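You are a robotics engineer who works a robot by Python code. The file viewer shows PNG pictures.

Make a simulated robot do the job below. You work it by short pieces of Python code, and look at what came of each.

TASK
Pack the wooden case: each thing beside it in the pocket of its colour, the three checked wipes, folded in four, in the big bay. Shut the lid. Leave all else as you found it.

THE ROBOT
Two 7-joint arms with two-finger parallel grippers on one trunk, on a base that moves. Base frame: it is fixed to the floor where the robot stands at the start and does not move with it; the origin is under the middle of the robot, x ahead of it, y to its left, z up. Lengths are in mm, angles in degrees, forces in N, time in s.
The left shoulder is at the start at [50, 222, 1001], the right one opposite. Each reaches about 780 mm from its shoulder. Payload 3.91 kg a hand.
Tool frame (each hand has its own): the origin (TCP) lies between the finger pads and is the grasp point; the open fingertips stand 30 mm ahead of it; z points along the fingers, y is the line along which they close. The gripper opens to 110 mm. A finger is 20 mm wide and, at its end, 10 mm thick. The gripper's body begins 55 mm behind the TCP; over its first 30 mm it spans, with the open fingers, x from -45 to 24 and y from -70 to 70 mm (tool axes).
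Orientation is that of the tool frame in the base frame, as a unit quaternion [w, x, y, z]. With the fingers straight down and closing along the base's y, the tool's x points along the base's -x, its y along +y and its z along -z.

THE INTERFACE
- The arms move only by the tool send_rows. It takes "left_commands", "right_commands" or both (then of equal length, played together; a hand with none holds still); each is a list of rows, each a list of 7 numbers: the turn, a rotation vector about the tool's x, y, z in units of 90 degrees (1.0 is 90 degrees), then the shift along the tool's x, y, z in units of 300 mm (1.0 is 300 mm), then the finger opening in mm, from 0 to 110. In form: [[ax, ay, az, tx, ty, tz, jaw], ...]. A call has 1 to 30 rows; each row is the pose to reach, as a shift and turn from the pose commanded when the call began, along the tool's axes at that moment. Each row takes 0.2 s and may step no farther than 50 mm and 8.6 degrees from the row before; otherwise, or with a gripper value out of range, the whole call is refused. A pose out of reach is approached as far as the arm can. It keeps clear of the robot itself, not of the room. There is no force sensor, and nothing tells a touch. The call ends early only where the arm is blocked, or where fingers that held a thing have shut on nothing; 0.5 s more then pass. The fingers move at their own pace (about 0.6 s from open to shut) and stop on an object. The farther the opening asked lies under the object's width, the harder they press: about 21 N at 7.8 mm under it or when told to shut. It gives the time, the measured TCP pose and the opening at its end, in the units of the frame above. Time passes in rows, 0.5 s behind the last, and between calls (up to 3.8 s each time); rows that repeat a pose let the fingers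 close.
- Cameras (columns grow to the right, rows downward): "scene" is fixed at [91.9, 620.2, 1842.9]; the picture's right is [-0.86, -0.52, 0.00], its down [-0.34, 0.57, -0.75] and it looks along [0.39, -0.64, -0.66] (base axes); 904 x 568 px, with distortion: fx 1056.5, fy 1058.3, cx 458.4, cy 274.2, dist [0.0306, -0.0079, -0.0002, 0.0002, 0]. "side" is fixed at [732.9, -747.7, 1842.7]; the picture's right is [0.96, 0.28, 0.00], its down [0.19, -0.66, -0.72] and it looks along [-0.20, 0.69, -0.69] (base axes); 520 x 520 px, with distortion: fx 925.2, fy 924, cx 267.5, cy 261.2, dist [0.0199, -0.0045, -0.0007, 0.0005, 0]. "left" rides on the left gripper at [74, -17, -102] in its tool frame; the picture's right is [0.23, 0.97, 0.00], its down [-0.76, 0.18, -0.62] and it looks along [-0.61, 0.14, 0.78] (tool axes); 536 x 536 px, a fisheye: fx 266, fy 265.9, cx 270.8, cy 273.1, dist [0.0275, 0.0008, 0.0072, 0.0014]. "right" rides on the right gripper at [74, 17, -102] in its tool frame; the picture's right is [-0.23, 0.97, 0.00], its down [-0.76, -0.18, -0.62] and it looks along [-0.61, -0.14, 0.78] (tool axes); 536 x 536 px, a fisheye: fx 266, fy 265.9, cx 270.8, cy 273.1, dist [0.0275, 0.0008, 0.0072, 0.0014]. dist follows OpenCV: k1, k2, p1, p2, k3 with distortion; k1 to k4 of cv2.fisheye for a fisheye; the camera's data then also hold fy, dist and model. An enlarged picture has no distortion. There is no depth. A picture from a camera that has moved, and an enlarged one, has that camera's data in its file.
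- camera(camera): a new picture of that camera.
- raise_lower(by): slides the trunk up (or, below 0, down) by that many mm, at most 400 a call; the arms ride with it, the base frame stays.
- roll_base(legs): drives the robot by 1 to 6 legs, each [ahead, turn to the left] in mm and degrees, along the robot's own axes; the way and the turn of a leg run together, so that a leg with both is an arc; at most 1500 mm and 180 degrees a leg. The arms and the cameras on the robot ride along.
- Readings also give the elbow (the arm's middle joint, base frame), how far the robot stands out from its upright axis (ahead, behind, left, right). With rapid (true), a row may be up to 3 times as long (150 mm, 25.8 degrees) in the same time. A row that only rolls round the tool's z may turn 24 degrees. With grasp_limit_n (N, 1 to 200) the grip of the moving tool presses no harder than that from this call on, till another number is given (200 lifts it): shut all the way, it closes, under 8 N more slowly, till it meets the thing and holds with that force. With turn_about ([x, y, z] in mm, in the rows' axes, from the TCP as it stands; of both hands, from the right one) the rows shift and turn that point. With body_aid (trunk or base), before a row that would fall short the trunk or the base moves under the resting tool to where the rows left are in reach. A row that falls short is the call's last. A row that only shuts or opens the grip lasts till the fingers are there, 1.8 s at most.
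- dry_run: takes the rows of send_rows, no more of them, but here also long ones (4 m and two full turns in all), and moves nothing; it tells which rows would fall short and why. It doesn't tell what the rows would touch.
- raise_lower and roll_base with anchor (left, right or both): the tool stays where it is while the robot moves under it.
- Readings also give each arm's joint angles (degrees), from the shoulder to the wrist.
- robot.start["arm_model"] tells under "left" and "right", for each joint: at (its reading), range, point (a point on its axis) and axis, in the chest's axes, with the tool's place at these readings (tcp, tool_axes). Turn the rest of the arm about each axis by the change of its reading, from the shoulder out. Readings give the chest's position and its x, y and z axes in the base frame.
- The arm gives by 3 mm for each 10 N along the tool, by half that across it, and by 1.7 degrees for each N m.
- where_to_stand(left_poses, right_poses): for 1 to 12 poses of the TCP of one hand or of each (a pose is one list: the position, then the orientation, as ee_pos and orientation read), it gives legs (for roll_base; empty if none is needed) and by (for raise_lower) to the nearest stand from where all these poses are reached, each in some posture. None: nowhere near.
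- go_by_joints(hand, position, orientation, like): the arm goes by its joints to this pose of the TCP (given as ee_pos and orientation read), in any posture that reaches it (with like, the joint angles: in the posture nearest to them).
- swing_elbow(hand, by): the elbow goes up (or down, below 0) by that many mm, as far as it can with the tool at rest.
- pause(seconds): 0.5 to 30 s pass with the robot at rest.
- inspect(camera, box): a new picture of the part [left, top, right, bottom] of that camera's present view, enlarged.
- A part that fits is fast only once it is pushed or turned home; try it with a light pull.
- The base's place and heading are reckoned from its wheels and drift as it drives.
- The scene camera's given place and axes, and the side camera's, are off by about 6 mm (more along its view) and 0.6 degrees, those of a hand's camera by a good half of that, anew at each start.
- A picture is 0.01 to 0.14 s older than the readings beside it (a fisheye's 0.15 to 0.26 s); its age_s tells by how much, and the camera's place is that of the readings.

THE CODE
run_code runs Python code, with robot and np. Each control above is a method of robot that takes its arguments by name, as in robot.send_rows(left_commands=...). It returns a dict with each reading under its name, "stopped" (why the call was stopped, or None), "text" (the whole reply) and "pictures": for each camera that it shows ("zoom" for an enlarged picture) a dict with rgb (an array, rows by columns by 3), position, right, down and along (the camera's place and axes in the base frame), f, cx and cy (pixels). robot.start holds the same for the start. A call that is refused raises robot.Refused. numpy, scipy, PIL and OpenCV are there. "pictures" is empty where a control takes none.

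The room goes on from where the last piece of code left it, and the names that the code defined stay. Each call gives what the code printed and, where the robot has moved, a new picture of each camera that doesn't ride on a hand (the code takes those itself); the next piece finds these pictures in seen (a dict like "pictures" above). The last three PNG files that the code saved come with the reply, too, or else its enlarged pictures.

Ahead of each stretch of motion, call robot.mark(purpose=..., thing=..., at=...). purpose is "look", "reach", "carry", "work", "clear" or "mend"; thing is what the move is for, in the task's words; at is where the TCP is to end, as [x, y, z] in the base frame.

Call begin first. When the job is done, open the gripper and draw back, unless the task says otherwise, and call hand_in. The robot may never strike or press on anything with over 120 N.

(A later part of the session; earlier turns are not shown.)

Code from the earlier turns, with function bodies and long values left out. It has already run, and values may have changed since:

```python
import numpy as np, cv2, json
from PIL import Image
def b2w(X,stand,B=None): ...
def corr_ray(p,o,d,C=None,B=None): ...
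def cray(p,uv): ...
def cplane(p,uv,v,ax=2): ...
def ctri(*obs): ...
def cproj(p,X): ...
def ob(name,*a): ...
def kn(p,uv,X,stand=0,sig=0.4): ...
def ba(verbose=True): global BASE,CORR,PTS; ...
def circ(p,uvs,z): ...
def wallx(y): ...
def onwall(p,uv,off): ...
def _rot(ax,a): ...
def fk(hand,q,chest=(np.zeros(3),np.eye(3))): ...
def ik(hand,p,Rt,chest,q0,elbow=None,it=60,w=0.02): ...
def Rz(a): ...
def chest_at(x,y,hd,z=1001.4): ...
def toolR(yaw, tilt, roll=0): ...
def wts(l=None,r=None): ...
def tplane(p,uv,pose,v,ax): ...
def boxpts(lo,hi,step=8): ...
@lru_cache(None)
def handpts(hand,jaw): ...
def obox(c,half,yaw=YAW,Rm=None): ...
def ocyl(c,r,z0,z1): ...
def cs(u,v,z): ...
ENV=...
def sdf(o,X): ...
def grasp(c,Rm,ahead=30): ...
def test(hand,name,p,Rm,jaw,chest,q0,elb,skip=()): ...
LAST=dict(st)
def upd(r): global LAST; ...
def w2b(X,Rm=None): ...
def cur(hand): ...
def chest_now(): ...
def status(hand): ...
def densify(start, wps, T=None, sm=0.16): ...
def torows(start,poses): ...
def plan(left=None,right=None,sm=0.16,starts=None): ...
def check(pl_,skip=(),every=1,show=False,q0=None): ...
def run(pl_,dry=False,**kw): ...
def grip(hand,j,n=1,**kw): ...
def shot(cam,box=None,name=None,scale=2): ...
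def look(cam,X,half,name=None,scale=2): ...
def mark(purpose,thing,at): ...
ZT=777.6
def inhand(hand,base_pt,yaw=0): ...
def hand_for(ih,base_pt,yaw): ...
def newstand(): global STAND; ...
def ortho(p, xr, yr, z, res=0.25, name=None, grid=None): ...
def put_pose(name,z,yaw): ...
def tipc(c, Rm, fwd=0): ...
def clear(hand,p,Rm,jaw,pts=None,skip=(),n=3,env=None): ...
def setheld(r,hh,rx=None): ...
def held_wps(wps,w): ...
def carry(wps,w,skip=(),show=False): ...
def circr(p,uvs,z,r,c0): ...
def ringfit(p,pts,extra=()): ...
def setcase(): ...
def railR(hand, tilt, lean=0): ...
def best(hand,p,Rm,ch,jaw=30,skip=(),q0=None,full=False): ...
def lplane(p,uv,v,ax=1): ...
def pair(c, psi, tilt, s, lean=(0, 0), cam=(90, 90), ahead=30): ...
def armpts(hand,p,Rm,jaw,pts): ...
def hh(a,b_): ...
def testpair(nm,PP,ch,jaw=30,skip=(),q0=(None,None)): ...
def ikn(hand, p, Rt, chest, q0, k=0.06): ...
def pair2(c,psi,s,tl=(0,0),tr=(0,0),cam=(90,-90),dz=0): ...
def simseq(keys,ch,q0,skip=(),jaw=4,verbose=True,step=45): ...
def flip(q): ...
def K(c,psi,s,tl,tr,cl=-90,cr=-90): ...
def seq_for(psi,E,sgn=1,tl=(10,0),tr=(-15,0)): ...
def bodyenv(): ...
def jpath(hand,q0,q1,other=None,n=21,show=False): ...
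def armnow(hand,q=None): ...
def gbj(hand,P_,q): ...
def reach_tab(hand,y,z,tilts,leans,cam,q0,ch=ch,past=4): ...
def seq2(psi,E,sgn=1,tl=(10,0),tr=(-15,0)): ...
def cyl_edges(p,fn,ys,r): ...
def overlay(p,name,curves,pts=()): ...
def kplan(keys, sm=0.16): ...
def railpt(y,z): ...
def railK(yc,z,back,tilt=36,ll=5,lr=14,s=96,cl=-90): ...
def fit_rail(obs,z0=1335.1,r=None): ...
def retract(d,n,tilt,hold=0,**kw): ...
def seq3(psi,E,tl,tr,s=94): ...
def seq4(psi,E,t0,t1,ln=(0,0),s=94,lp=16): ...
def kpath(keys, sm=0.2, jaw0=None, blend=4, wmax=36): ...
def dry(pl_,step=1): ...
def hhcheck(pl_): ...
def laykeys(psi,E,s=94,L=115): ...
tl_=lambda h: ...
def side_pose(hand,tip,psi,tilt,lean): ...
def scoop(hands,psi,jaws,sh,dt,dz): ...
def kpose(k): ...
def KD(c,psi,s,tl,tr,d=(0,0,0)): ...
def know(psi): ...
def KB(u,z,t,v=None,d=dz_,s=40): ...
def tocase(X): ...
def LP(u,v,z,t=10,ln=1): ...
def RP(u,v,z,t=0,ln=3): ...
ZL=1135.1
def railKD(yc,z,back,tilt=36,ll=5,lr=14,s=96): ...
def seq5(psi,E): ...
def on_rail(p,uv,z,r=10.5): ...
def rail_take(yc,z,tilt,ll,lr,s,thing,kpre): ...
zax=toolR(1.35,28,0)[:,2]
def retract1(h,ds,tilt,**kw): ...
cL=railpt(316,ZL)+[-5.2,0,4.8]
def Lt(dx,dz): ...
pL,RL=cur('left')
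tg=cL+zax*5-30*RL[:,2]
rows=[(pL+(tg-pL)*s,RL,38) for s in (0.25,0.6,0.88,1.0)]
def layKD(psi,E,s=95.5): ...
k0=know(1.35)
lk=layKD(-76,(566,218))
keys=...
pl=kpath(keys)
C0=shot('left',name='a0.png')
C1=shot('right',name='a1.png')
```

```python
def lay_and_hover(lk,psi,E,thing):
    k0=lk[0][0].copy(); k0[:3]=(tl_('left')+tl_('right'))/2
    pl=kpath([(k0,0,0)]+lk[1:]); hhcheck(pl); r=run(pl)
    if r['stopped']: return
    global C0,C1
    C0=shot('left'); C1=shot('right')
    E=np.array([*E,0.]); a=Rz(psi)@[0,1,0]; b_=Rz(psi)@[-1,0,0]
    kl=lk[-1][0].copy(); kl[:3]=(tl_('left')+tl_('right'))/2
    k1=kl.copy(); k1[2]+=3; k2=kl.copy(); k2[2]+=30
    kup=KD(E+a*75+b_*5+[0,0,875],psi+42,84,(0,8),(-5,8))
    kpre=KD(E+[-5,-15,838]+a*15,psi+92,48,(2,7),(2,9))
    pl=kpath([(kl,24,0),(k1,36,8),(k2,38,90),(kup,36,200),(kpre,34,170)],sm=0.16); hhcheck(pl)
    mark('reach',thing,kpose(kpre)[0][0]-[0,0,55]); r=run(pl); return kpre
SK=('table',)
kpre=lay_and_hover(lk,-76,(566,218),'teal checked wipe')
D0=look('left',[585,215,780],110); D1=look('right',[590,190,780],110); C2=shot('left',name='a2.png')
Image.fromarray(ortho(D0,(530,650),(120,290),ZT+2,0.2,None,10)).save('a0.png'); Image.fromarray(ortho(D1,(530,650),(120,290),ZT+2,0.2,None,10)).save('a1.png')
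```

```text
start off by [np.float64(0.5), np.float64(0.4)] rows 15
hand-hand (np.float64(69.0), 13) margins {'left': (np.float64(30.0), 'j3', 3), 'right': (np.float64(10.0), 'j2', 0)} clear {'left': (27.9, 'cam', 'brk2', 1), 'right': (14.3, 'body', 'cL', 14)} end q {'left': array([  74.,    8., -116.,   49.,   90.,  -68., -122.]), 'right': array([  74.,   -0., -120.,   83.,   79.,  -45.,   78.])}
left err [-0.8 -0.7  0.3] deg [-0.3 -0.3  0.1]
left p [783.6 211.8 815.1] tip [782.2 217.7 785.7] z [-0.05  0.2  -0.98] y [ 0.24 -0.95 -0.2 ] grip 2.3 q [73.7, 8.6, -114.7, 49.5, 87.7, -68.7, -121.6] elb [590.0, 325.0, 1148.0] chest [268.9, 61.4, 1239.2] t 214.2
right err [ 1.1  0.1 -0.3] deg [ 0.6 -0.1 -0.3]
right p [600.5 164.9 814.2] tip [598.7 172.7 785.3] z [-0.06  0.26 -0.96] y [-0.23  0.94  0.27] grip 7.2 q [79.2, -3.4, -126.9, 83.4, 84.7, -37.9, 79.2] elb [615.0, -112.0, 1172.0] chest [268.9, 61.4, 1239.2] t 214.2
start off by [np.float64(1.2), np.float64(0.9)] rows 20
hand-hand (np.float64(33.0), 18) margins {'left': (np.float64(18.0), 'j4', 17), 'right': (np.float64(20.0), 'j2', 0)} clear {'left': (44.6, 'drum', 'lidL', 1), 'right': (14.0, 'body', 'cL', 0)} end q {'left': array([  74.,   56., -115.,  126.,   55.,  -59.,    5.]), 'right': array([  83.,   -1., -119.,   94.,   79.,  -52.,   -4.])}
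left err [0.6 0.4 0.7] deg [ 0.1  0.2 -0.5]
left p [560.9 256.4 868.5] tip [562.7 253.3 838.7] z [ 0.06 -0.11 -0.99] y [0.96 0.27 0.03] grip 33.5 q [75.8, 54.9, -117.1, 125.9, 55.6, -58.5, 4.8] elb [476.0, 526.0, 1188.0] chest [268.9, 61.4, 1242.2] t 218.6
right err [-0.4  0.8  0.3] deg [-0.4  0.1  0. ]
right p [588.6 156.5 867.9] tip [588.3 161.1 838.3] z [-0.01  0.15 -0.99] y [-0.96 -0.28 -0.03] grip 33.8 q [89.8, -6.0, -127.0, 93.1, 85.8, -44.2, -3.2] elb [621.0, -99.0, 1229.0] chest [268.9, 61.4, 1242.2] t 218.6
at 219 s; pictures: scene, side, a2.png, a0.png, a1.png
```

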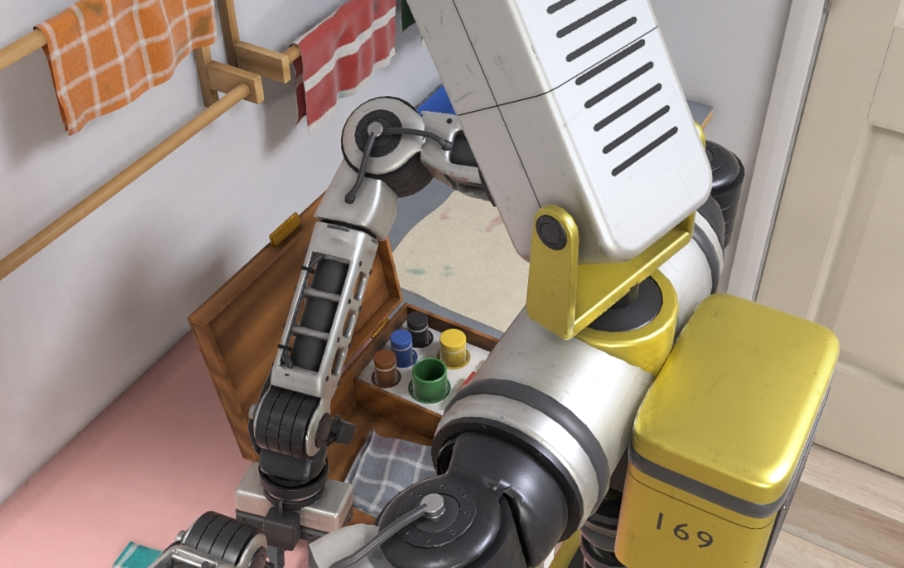

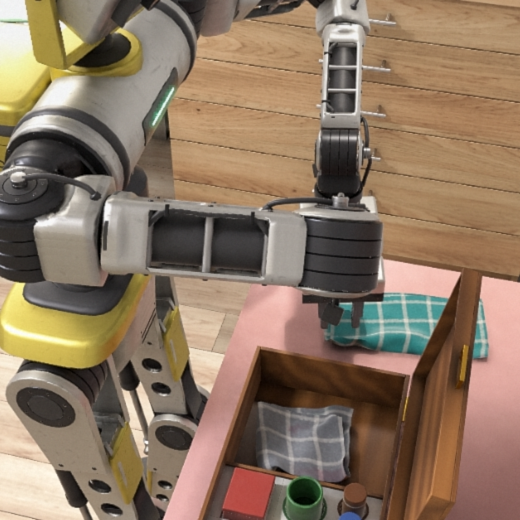

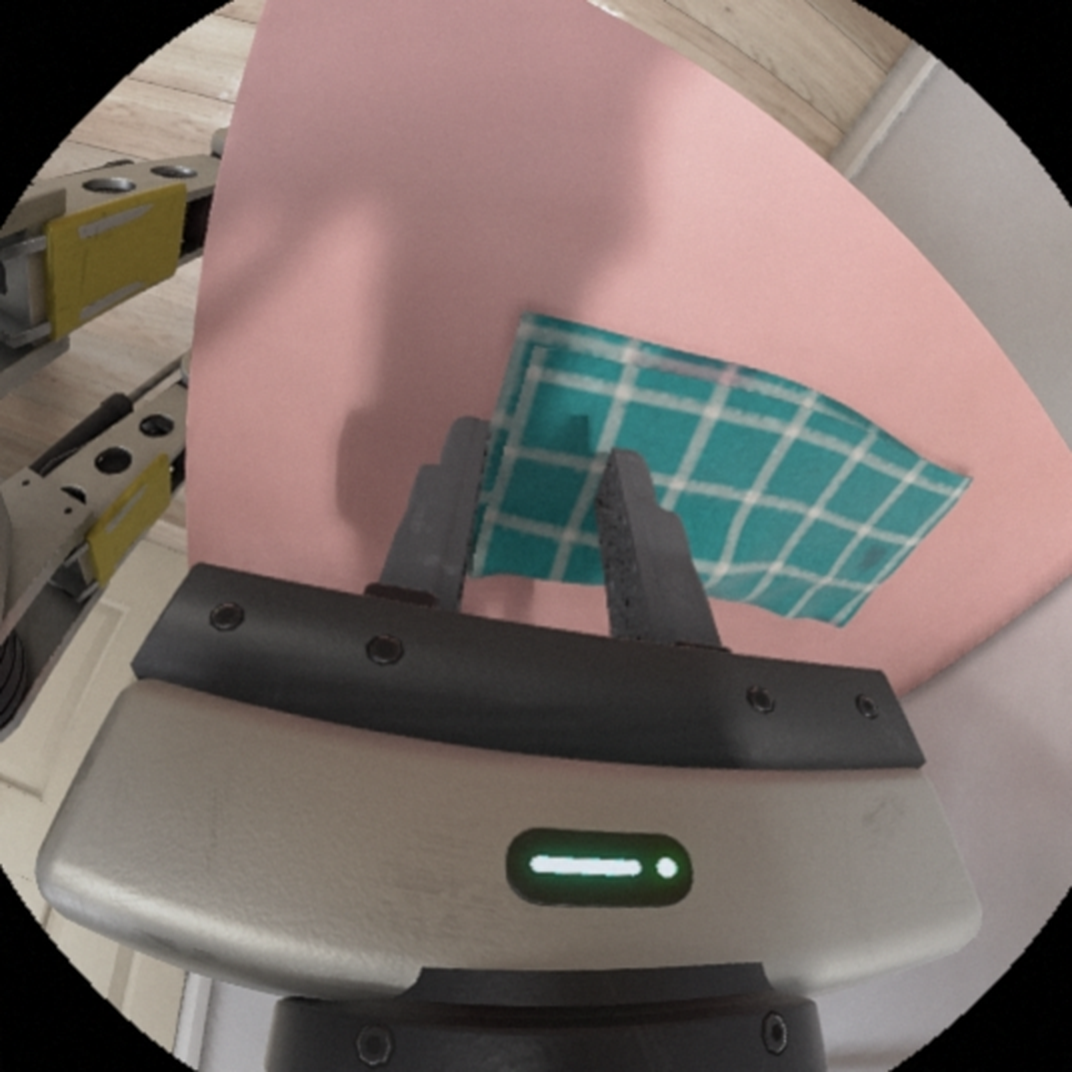

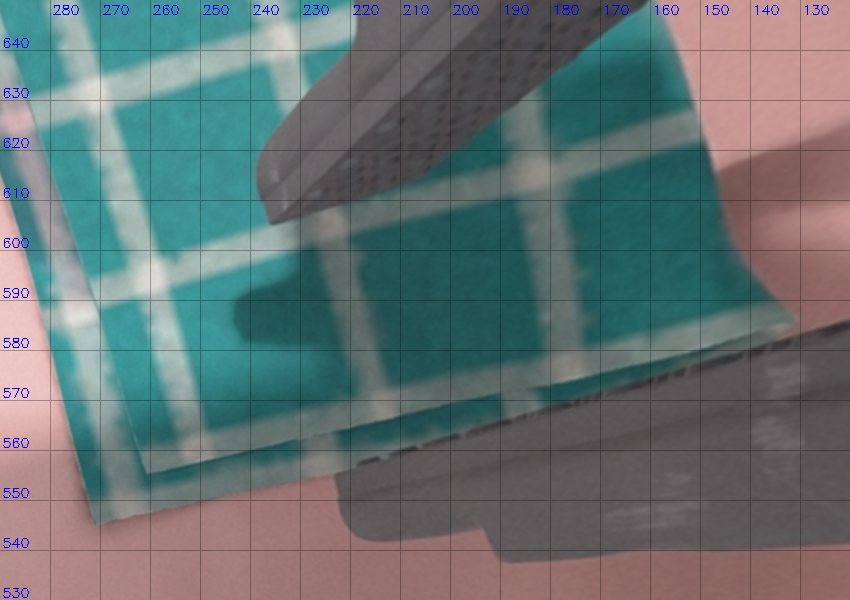

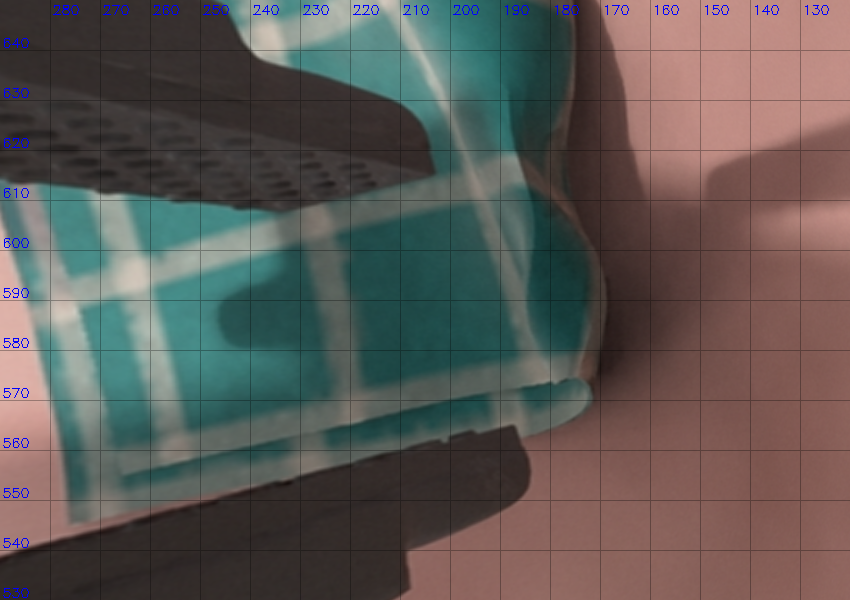

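```python
D2=look('right',[580,165,790],60,'a0.png'); D3=look('left',[580,165,790],45,'a1.png'); C1=shot('right',name='a2.png')
```

```text
at 219 s; pictures: a0.png, a1.png, a2.png
```

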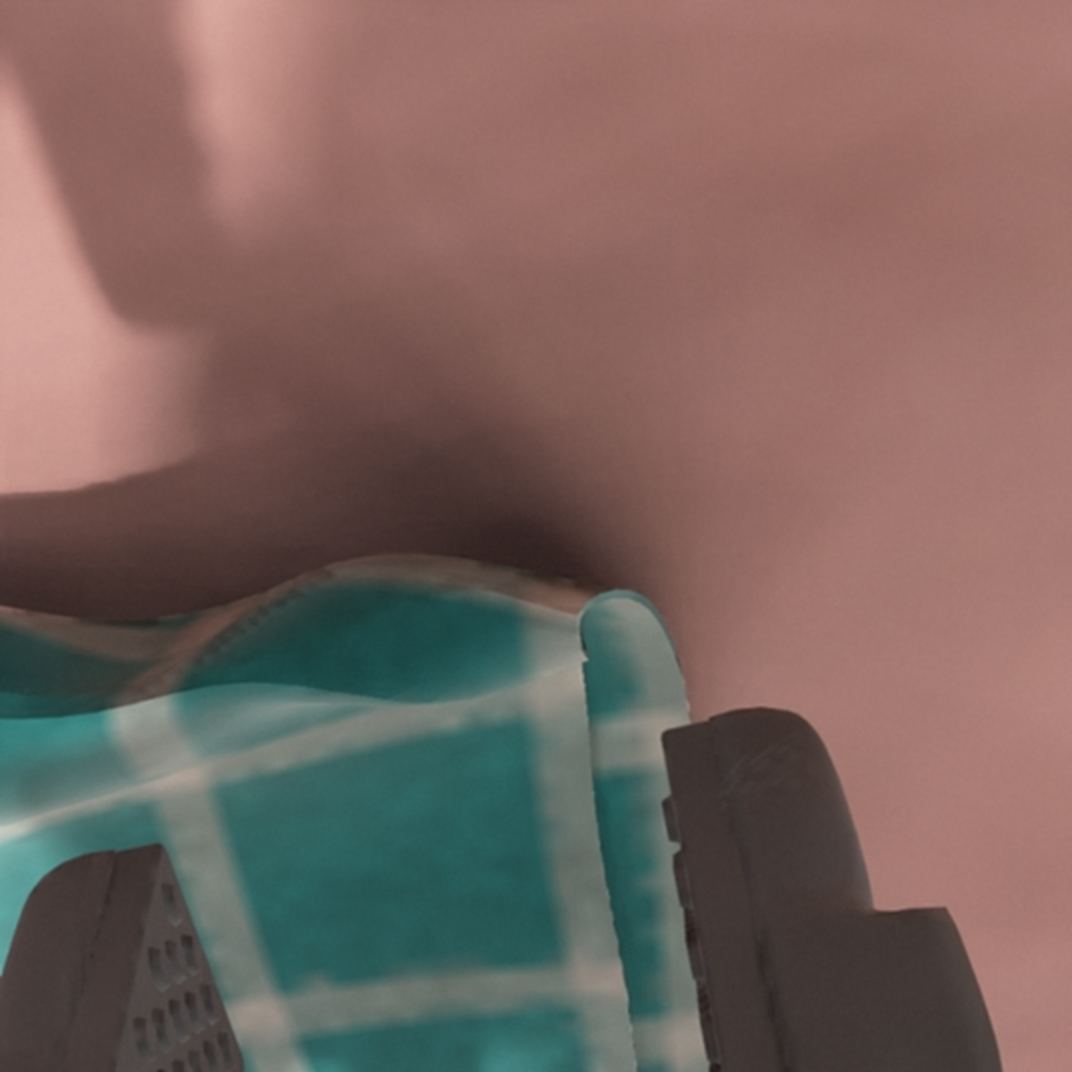

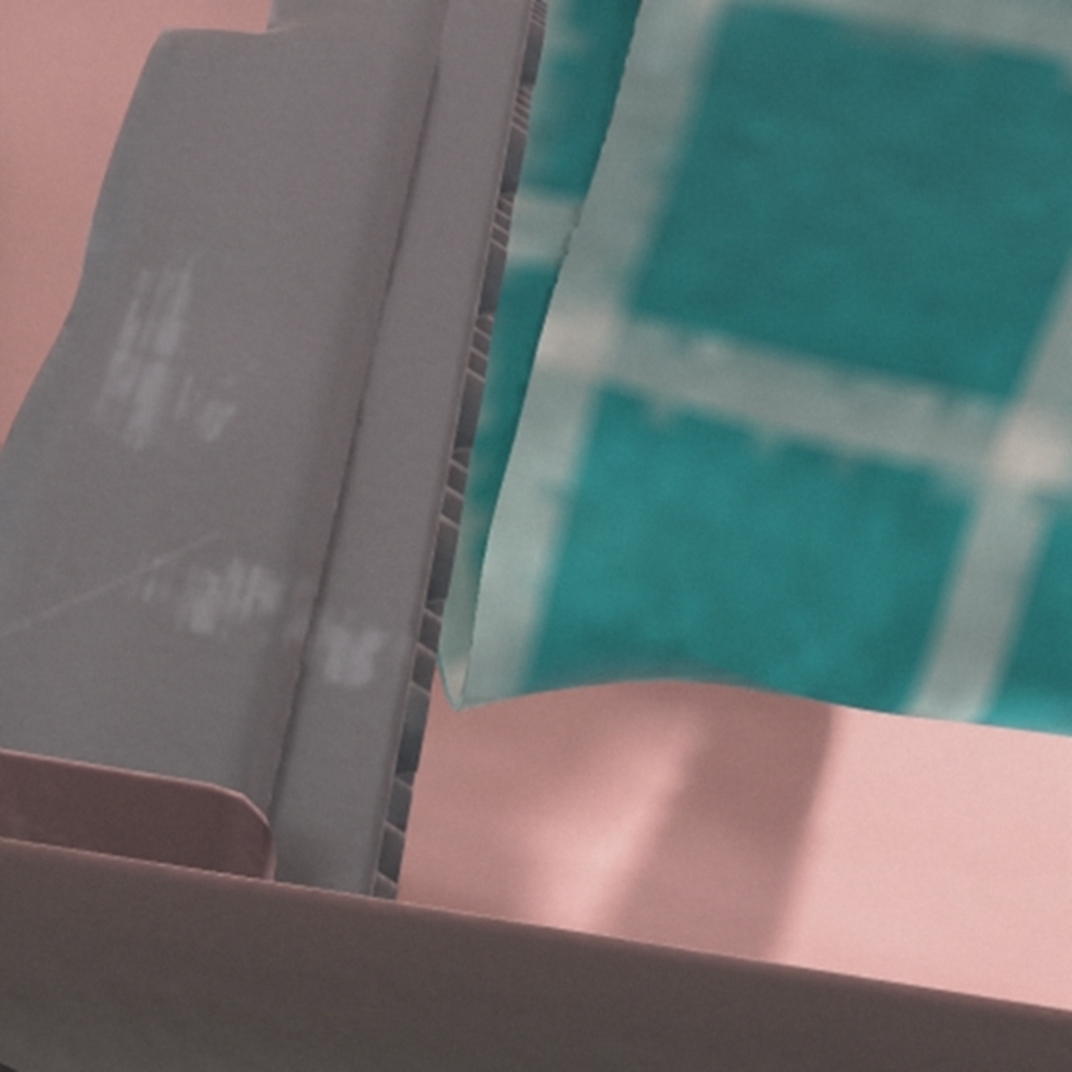

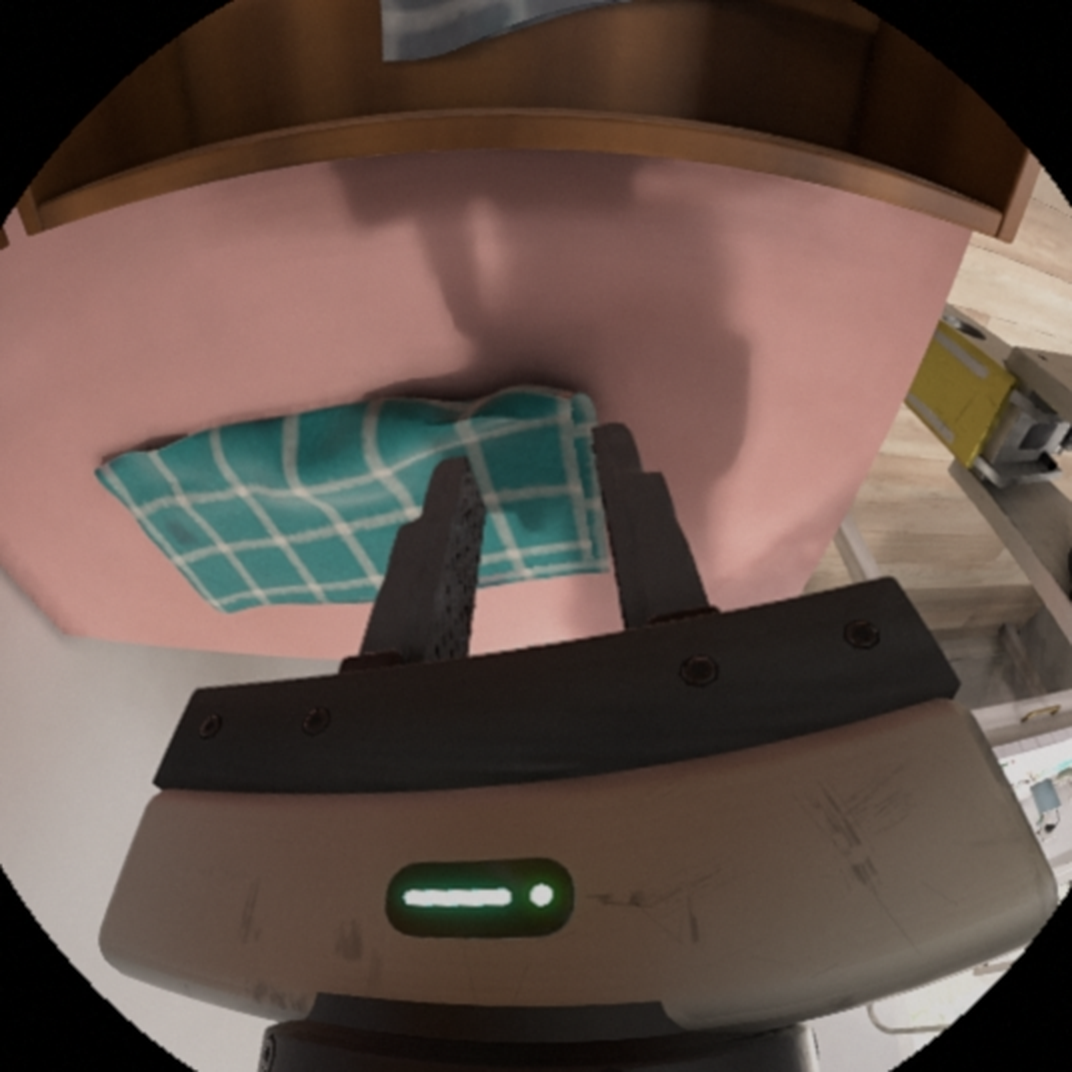

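```python
print('apex',ctri((D3,(458,708)),(D2,(583,640))))
print('top stripe at hem',ctri((D3,(570,345)),(D2,(560,685))))
print('top stripe cross 2',ctri((D3,(1030,455)),(D2,(180,780))))
print('bottom stripe at hem',cplane(D2,(660,738),779.5),cplane(D3,(530,230),779.5))
print('bottom edge',cplane(D2,(690,715),779.5),cplane(D2,(668,625),782),cplane(D2,(640,595),786))
print('far', ctri((C2,(971,480)),(C1,(227,612))), ctri((C2,(843,627)),(C1,(97,470))))
```

```text
apex (array([576.5, 160.4, 806.4]), [0.2, 0.2])
top stripe at hem (array([575.7, 179.5, 783.8]), [0.3, 0.3])
top stripe cross 2 (array([611.6, 189.1, 787.4]), [0.3, 0.3])
bottom stripe at hem [565.19 188.04 779.5 ] [569.08 185.26 779.5 ]
bottom edge [562.56 185.25 779.5 ] [566.31 173.82 782.  ] [569.81 168.42 786.  ]
far (array([776.7, 322.5, 782.9]), [0.9, 0.9]) (array([805.3, 202.9, 786.3]), [0.7, 0.7])
at 219 s; pictures: none, as the robot has not moved
```

```python
PSI=13.5; M=np.array([560.9,205.5,0]); ax_=Rz(PSI)@[1,0,0]; by_=Rz(PSI)@[0,1,0]; SS=43.7
def gk(dzz,inw,tl=(1.9,4.5),tr=(1.9,6)):  # inw: right tip that much further in
    return KD(M+ax_*11.5+by_*inw/2+[0,0,779.75+dzz],PSI,SS-inw/2,tl,(tr[0],tr[1]+inw*0.55),(0,0,-0.35))
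k0=know(16)
keys=[(k0,34,0),(gk(32,11),30,70),(gk(16,4),30,45),(gk(5,0.5),30,40),(gk(0,0),30,25)]
pl=kpath(keys,sm=0.12,blend=3); hhcheck(pl); dry(pl)
```

```text
start off by [np.float64(0.0), np.float64(0.0)] rows 9
hand-hand (np.float64(15.0), 3) margins {'left': (np.float64(19.0), 'j4', 0), 'right': (np.float64(16.0), 'j2', 4)} clear {'left': (135.6, 'body', 'cL', 7), 'right': (35.3, 'cam', 'cL', 8)} end q {'left': array([  68.,   48., -118.,  116.,   50.,  -55.,    5.]), 'right': array([  75.,   -6., -123.,   84.,   74.,  -52.,   -2.])}
every row is in reach
at 219 s; pictures: scene, side
```

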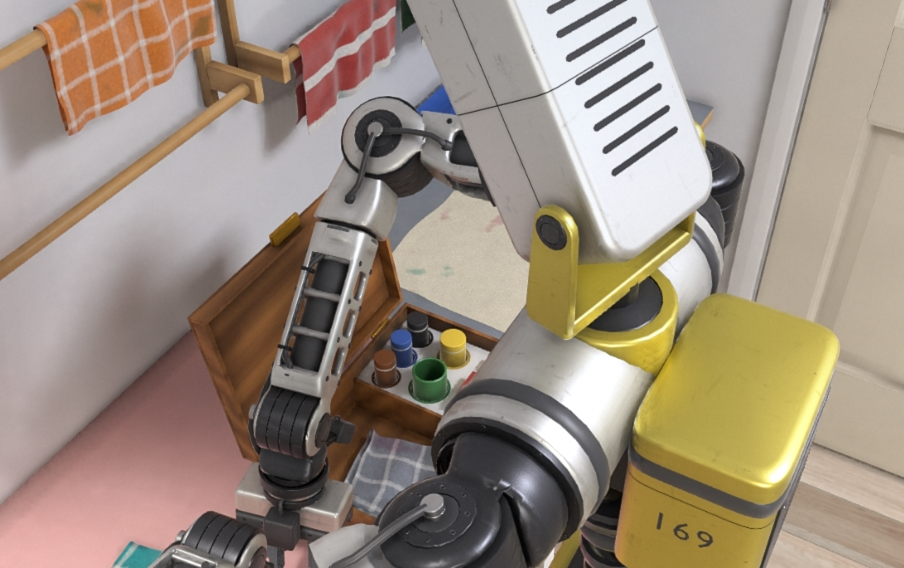

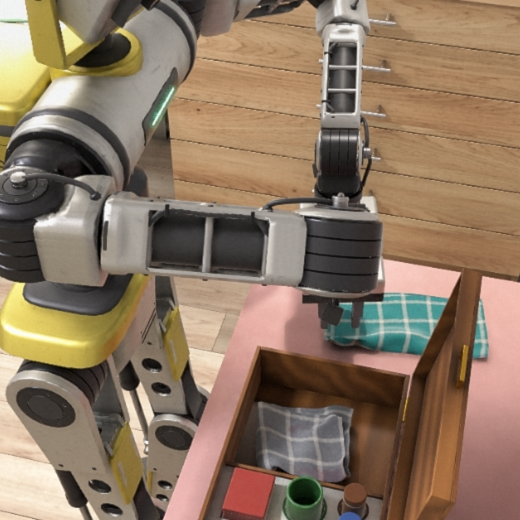

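```python
mark('reach','teal checked wipe',kpose(gk(0,0))[0][0])
r=run(pl)
D2=look('left',tl_('left'),70,'a0.png'); D3=look('right',tl_('right'),70,'a1.png')
```

```text
left err [ 0.8 -0.3  2.2] deg [0.1 0.1 0.1]
left p [561.1 252.4 811.5] tip [562.6 250.4 781.6] z [ 0.05 -0.07 -1.  ] y [0.97 0.23 0.03] grip 30.1 q [69.3, 48.3, -118.9, 117.1, 50.3, -55.6, 5.8] elb [493.0, 505.0, 1156.0] chest [268.4, 61.2, 1239.4] t 221.2
right err [-0.5  0.6  2. ] deg [ 0.1 -0.2  0.1]
right p [581.6 163.  811.9] tip [581.9 166.4 782.1] z [ 0.01  0.11 -0.99] y [-0.97 -0.23 -0.04] grip 30.8 q [75.9, -6.5, -123.3, 84.5, 74.6, -51.9, -1.5] elb [609.0, -96.0, 1157.0] chest [268.4, 61.2, 1239.4] t 221.2
at 221 s; pictures: scene, side, a0.png, a1.png
```

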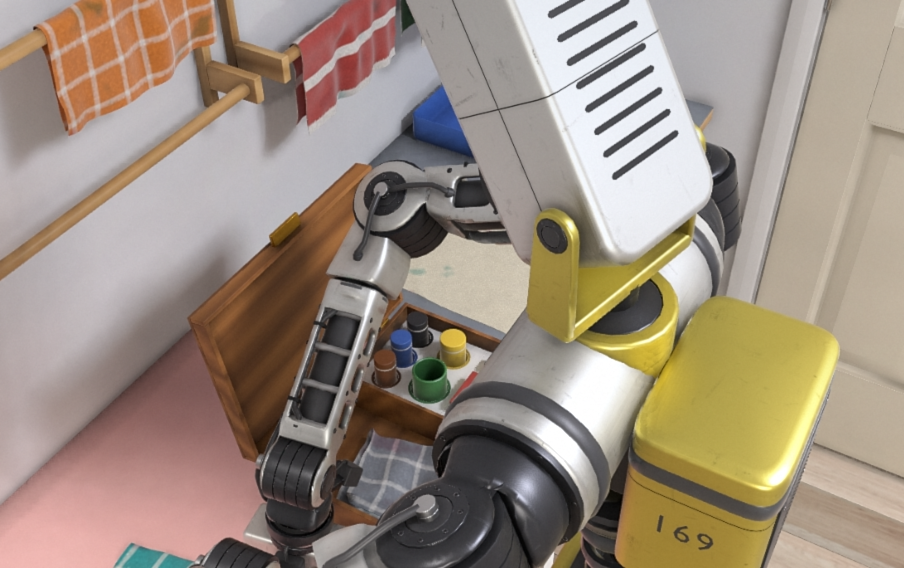

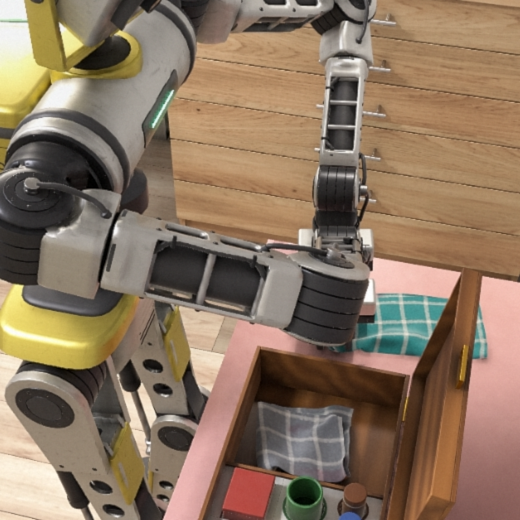

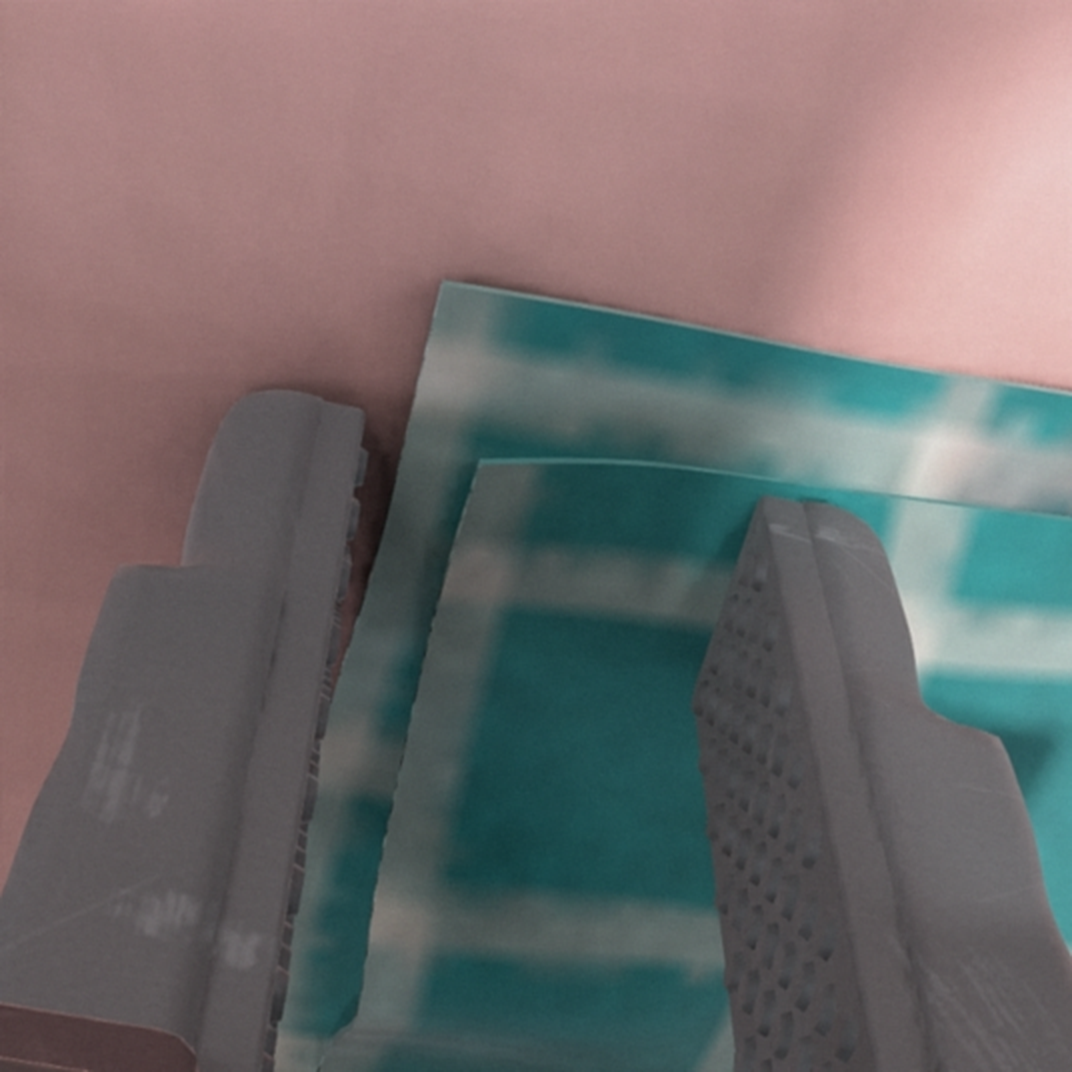

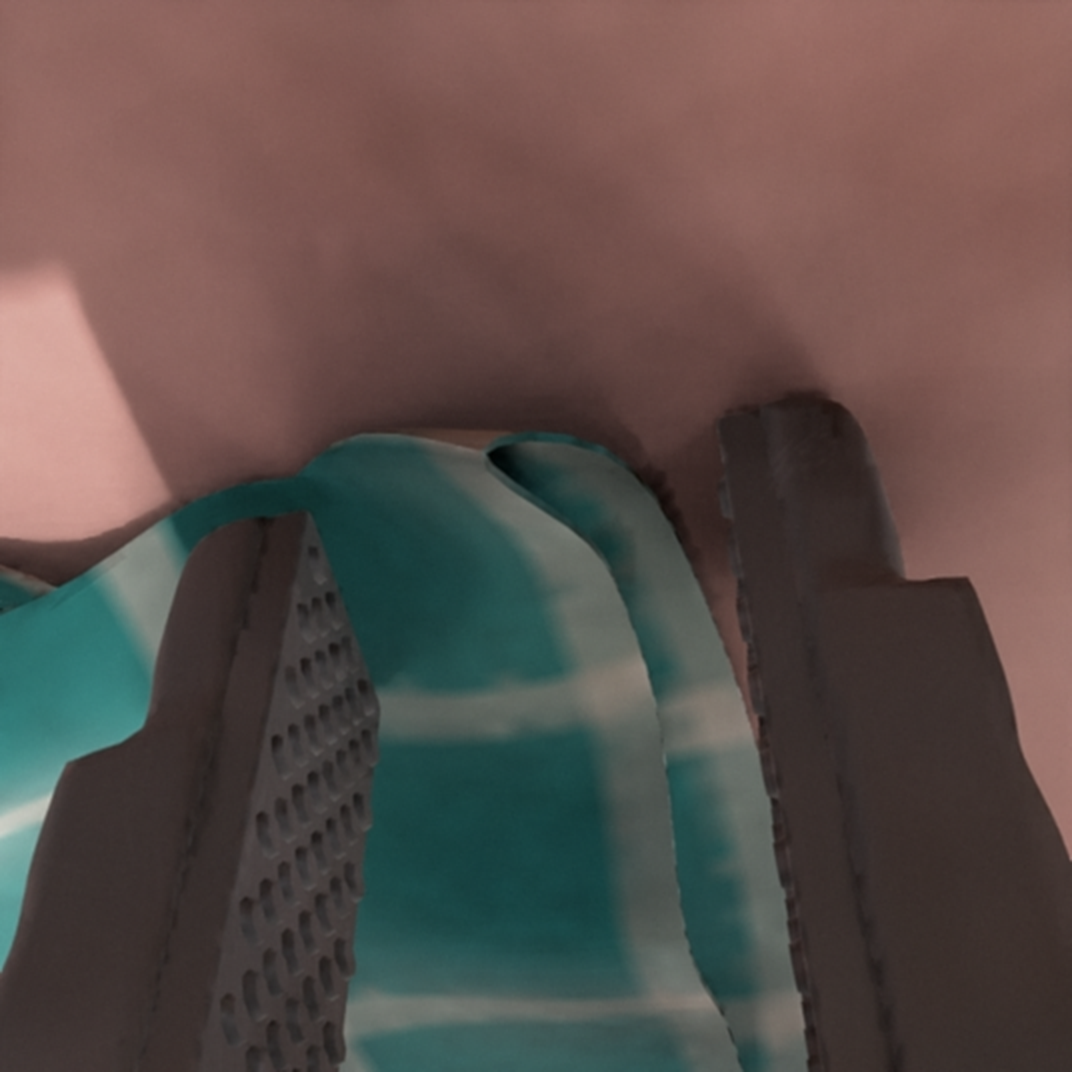

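```python
mark('work','teal checked wipe',cur('left')[0]+ax_*13)
r=run(scoop(['left','right'],PSI,(24,18,13,0,0),(3.2,6.3,9.3,13,13),(-0.1,-0.1,0,0,0),(0,0,0,0,0)))
D2=look('left',tl_('left'),70,'a0.png'); D3=look('right',tl_('right'),70,'a1.png')
```

```text
left err [-1.5 -0.9  0.4] deg [-0.1  0.2 -0.1]
left p [572.3 254.5 811.9] tip [573.6 252.5 782. ] z [ 0.04 -0.07 -1.  ] y [0.97 0.23 0.03] grip 2.9 q [70.1, 47.9, -118.5, 115.0, 53.1, -54.9, 3.0] elb [496.0, 503.0, 1158.0] chest [268.1, 61.1, 1239.4] t 222.6
right err [-0.8  0.7  0.8] deg [0.2 0.1 0. ]
right p [593.4 166.7 812.7] tip [593.7 170.2 782.9] z [ 0.01  0.12 -0.99] y [-0.97 -0.23 -0.04] grip 8.8 q [75.6, -6.5, -122.4, 81.8, 76.4, -51.8, -4.7] elb [608.0, -95.0, 1156.0] chest [268.1, 61.1, 1239.4] t 222.6
at 223 s; pictures: scene, side, a0.png, a1.png
```

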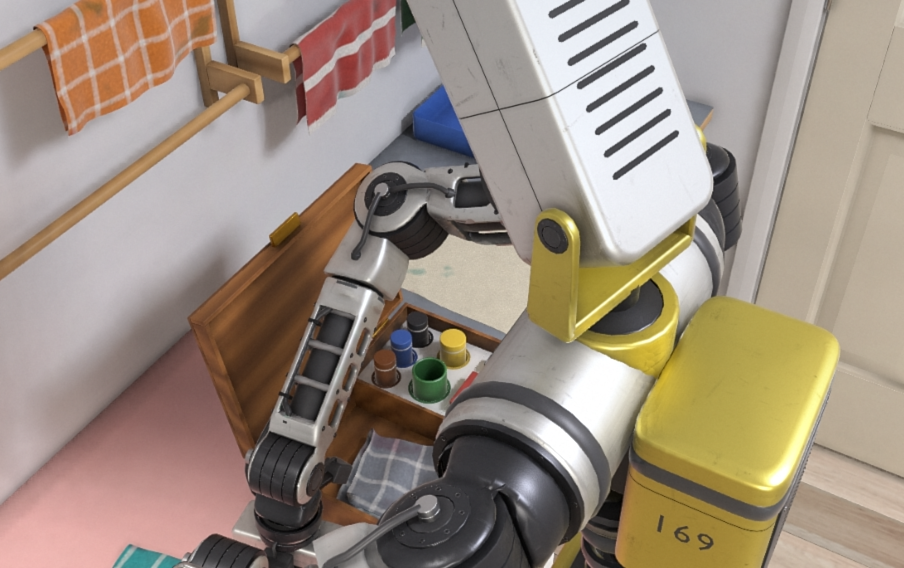

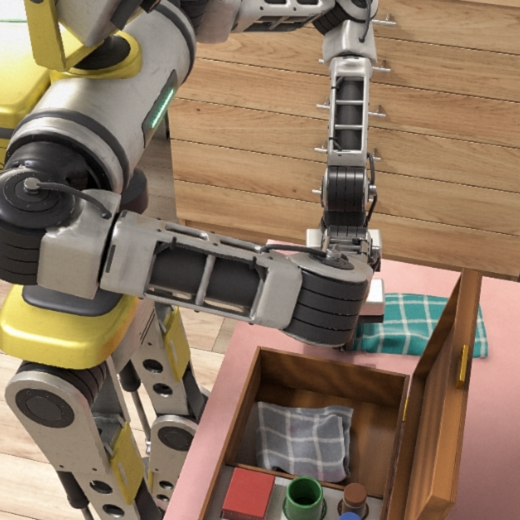

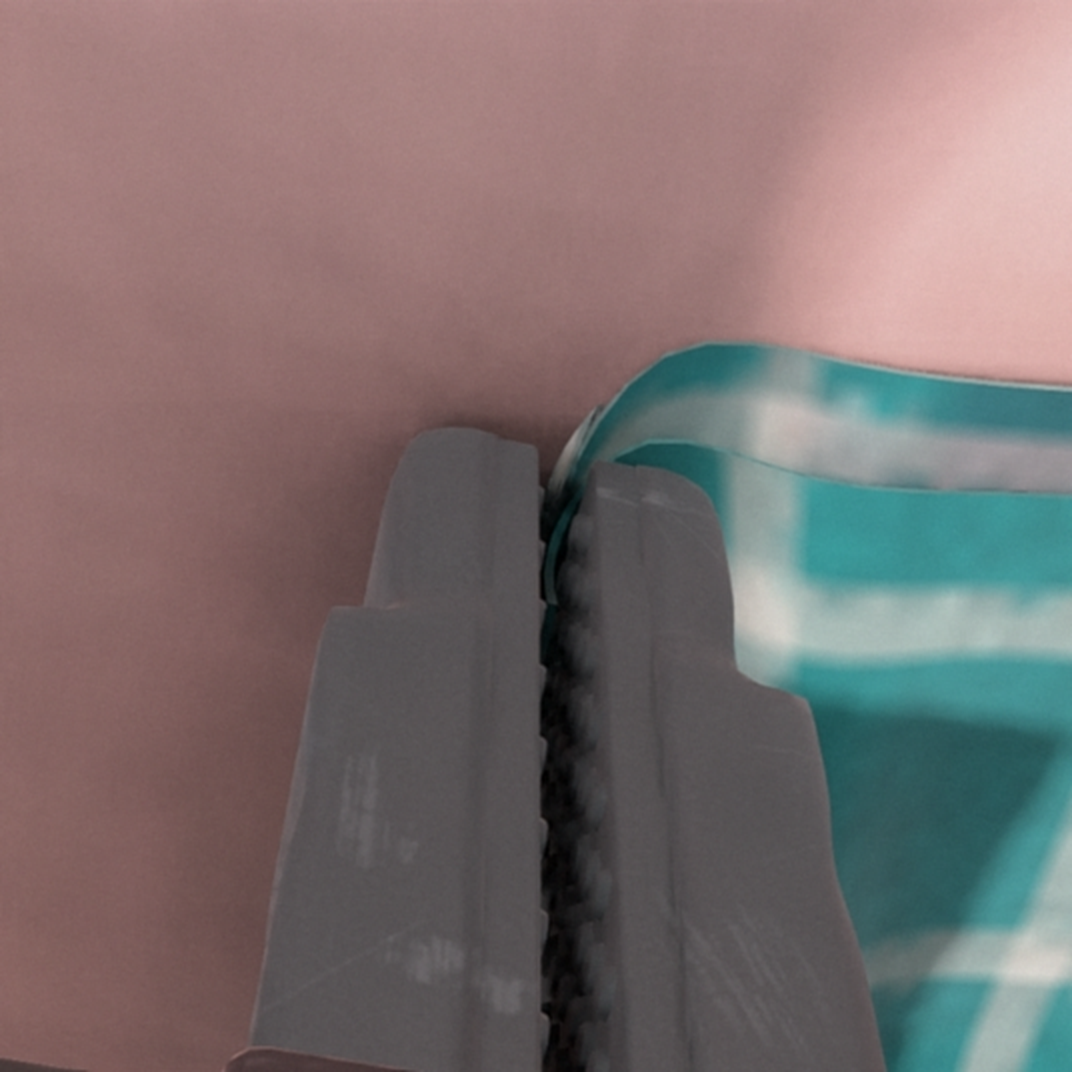

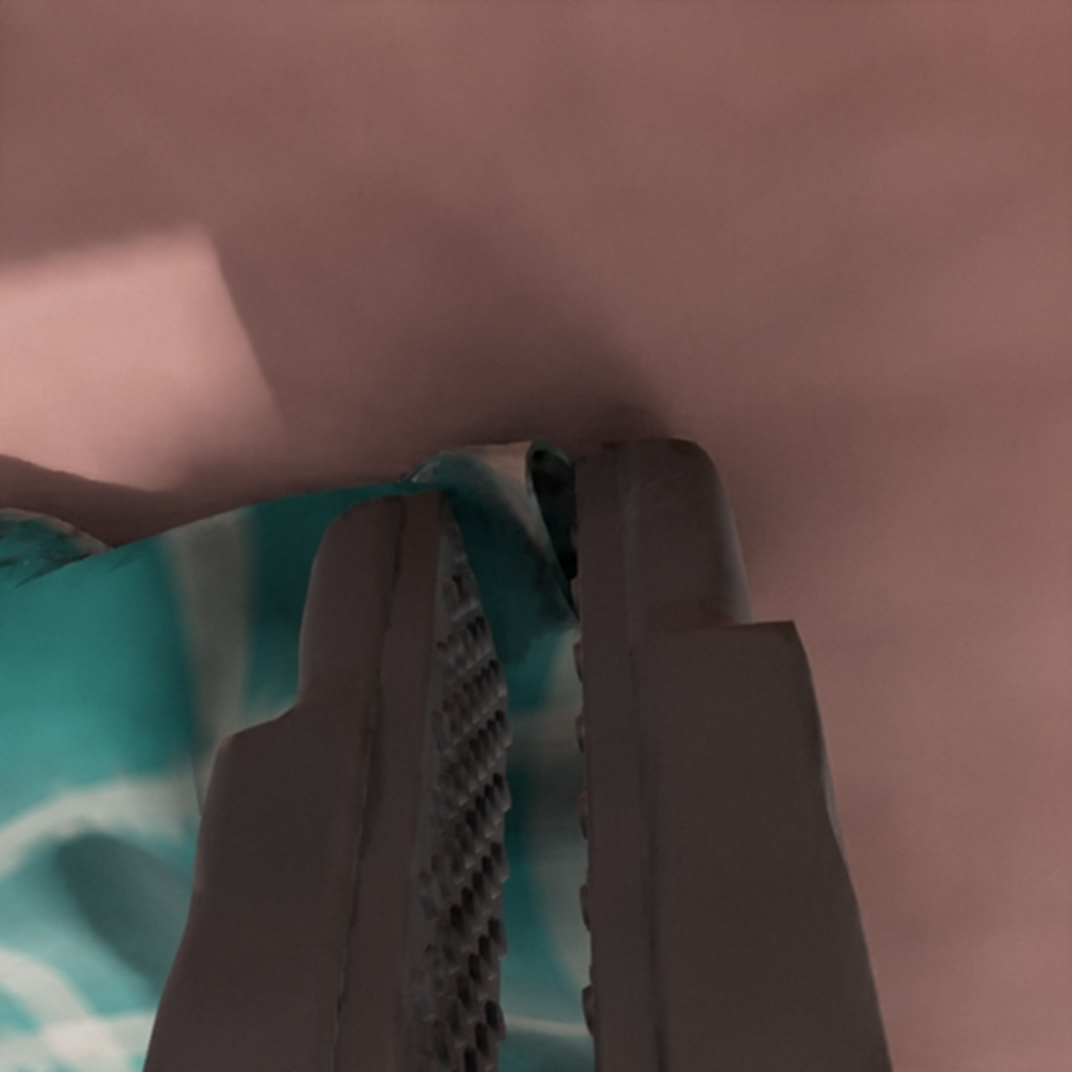

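```python
k0=know(13.5); print(k0.round(1)); a=Rz(13.5)@[1,0,0]
k1=k0.copy(); k1[:3]+=a*3+[0,0,16]; k1[6]+=1; k1[8]+=1
Z3_=(0,0,0)
keysA=[(k0,0,0),(k1,0,35),(KD(k0[:3]+a*35+[0,0,130],11,42.5,(2,8),(2,9)),0,150),(KD((625,185,1050),7,42.5,(2,10),(2,10)),0,180)]
pl=kpath(keysA,sm=0.16); hhcheck(pl)
mark('carry','teal checked wipe',cs(-50,100,915))
r=run(pl)
C0=shot('left',name='a0.png'); C1=shot('right',name='a1.png'); C2=shot('side',[280,170,480,370],'a2.png')
```

```text
[583.7 211.3 782.5  13.5  42.4   1.6   4.4   2.1   6.3  90.  -90.   -0.2  -0.   -0.4]
start off by [np.float64(0.0), np.float64(0.0)] rows 13
hand-hand (np.float64(13.0), 0) margins {'left': (np.float64(17.0), 'j4', 7), 'right': (np.float64(17.0), 'j2', 0)} clear {'left': (138.4, 'body', 'cL', 0), 'right': (39.9, 'cam', 'cL', 0)} end q {'left': array([103.,  55., -99., 126.,  98., -77., -15.]), 'right': array([101.,  10., -96., 102.,  99., -74.,  -5.])}
left err [-0.   1.2 -1.8] deg [ 0.4 -0.   0.5]
left p [ 618.2  233.4 1077.7] tip [ 619.9  228.6 1048.1] z [ 0.06 -0.16 -0.98] y [0.99 0.13 0.04] grip 1.8 q [104.3, 55.1, -100.5, 126.7, 97.7, -76.4, -14.3] elb [480.0, 526.0, 1281.0] chest [268.9, 61.4, 1238.7] t 225.5
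right err [ 1.6  0.2 -2.4] deg [-0.5 -0.2 -0.1]
right p [ 631.4  137.8 1077.1] tip [ 631.8  142.8 1047.5] z [ 0.02  0.17 -0.99] y [-0.99 -0.12 -0.04] grip 2.2 q [103.6, 9.8, -99.1, 101.2, 100.8, -71.3, -5.4] elb [619.0, -177.0, 1305.0] chest [268.9, 61.4, 1238.7] t 225.5
at 227 s; pictures: scene, side, a0.png, a1.png, a2.png
```

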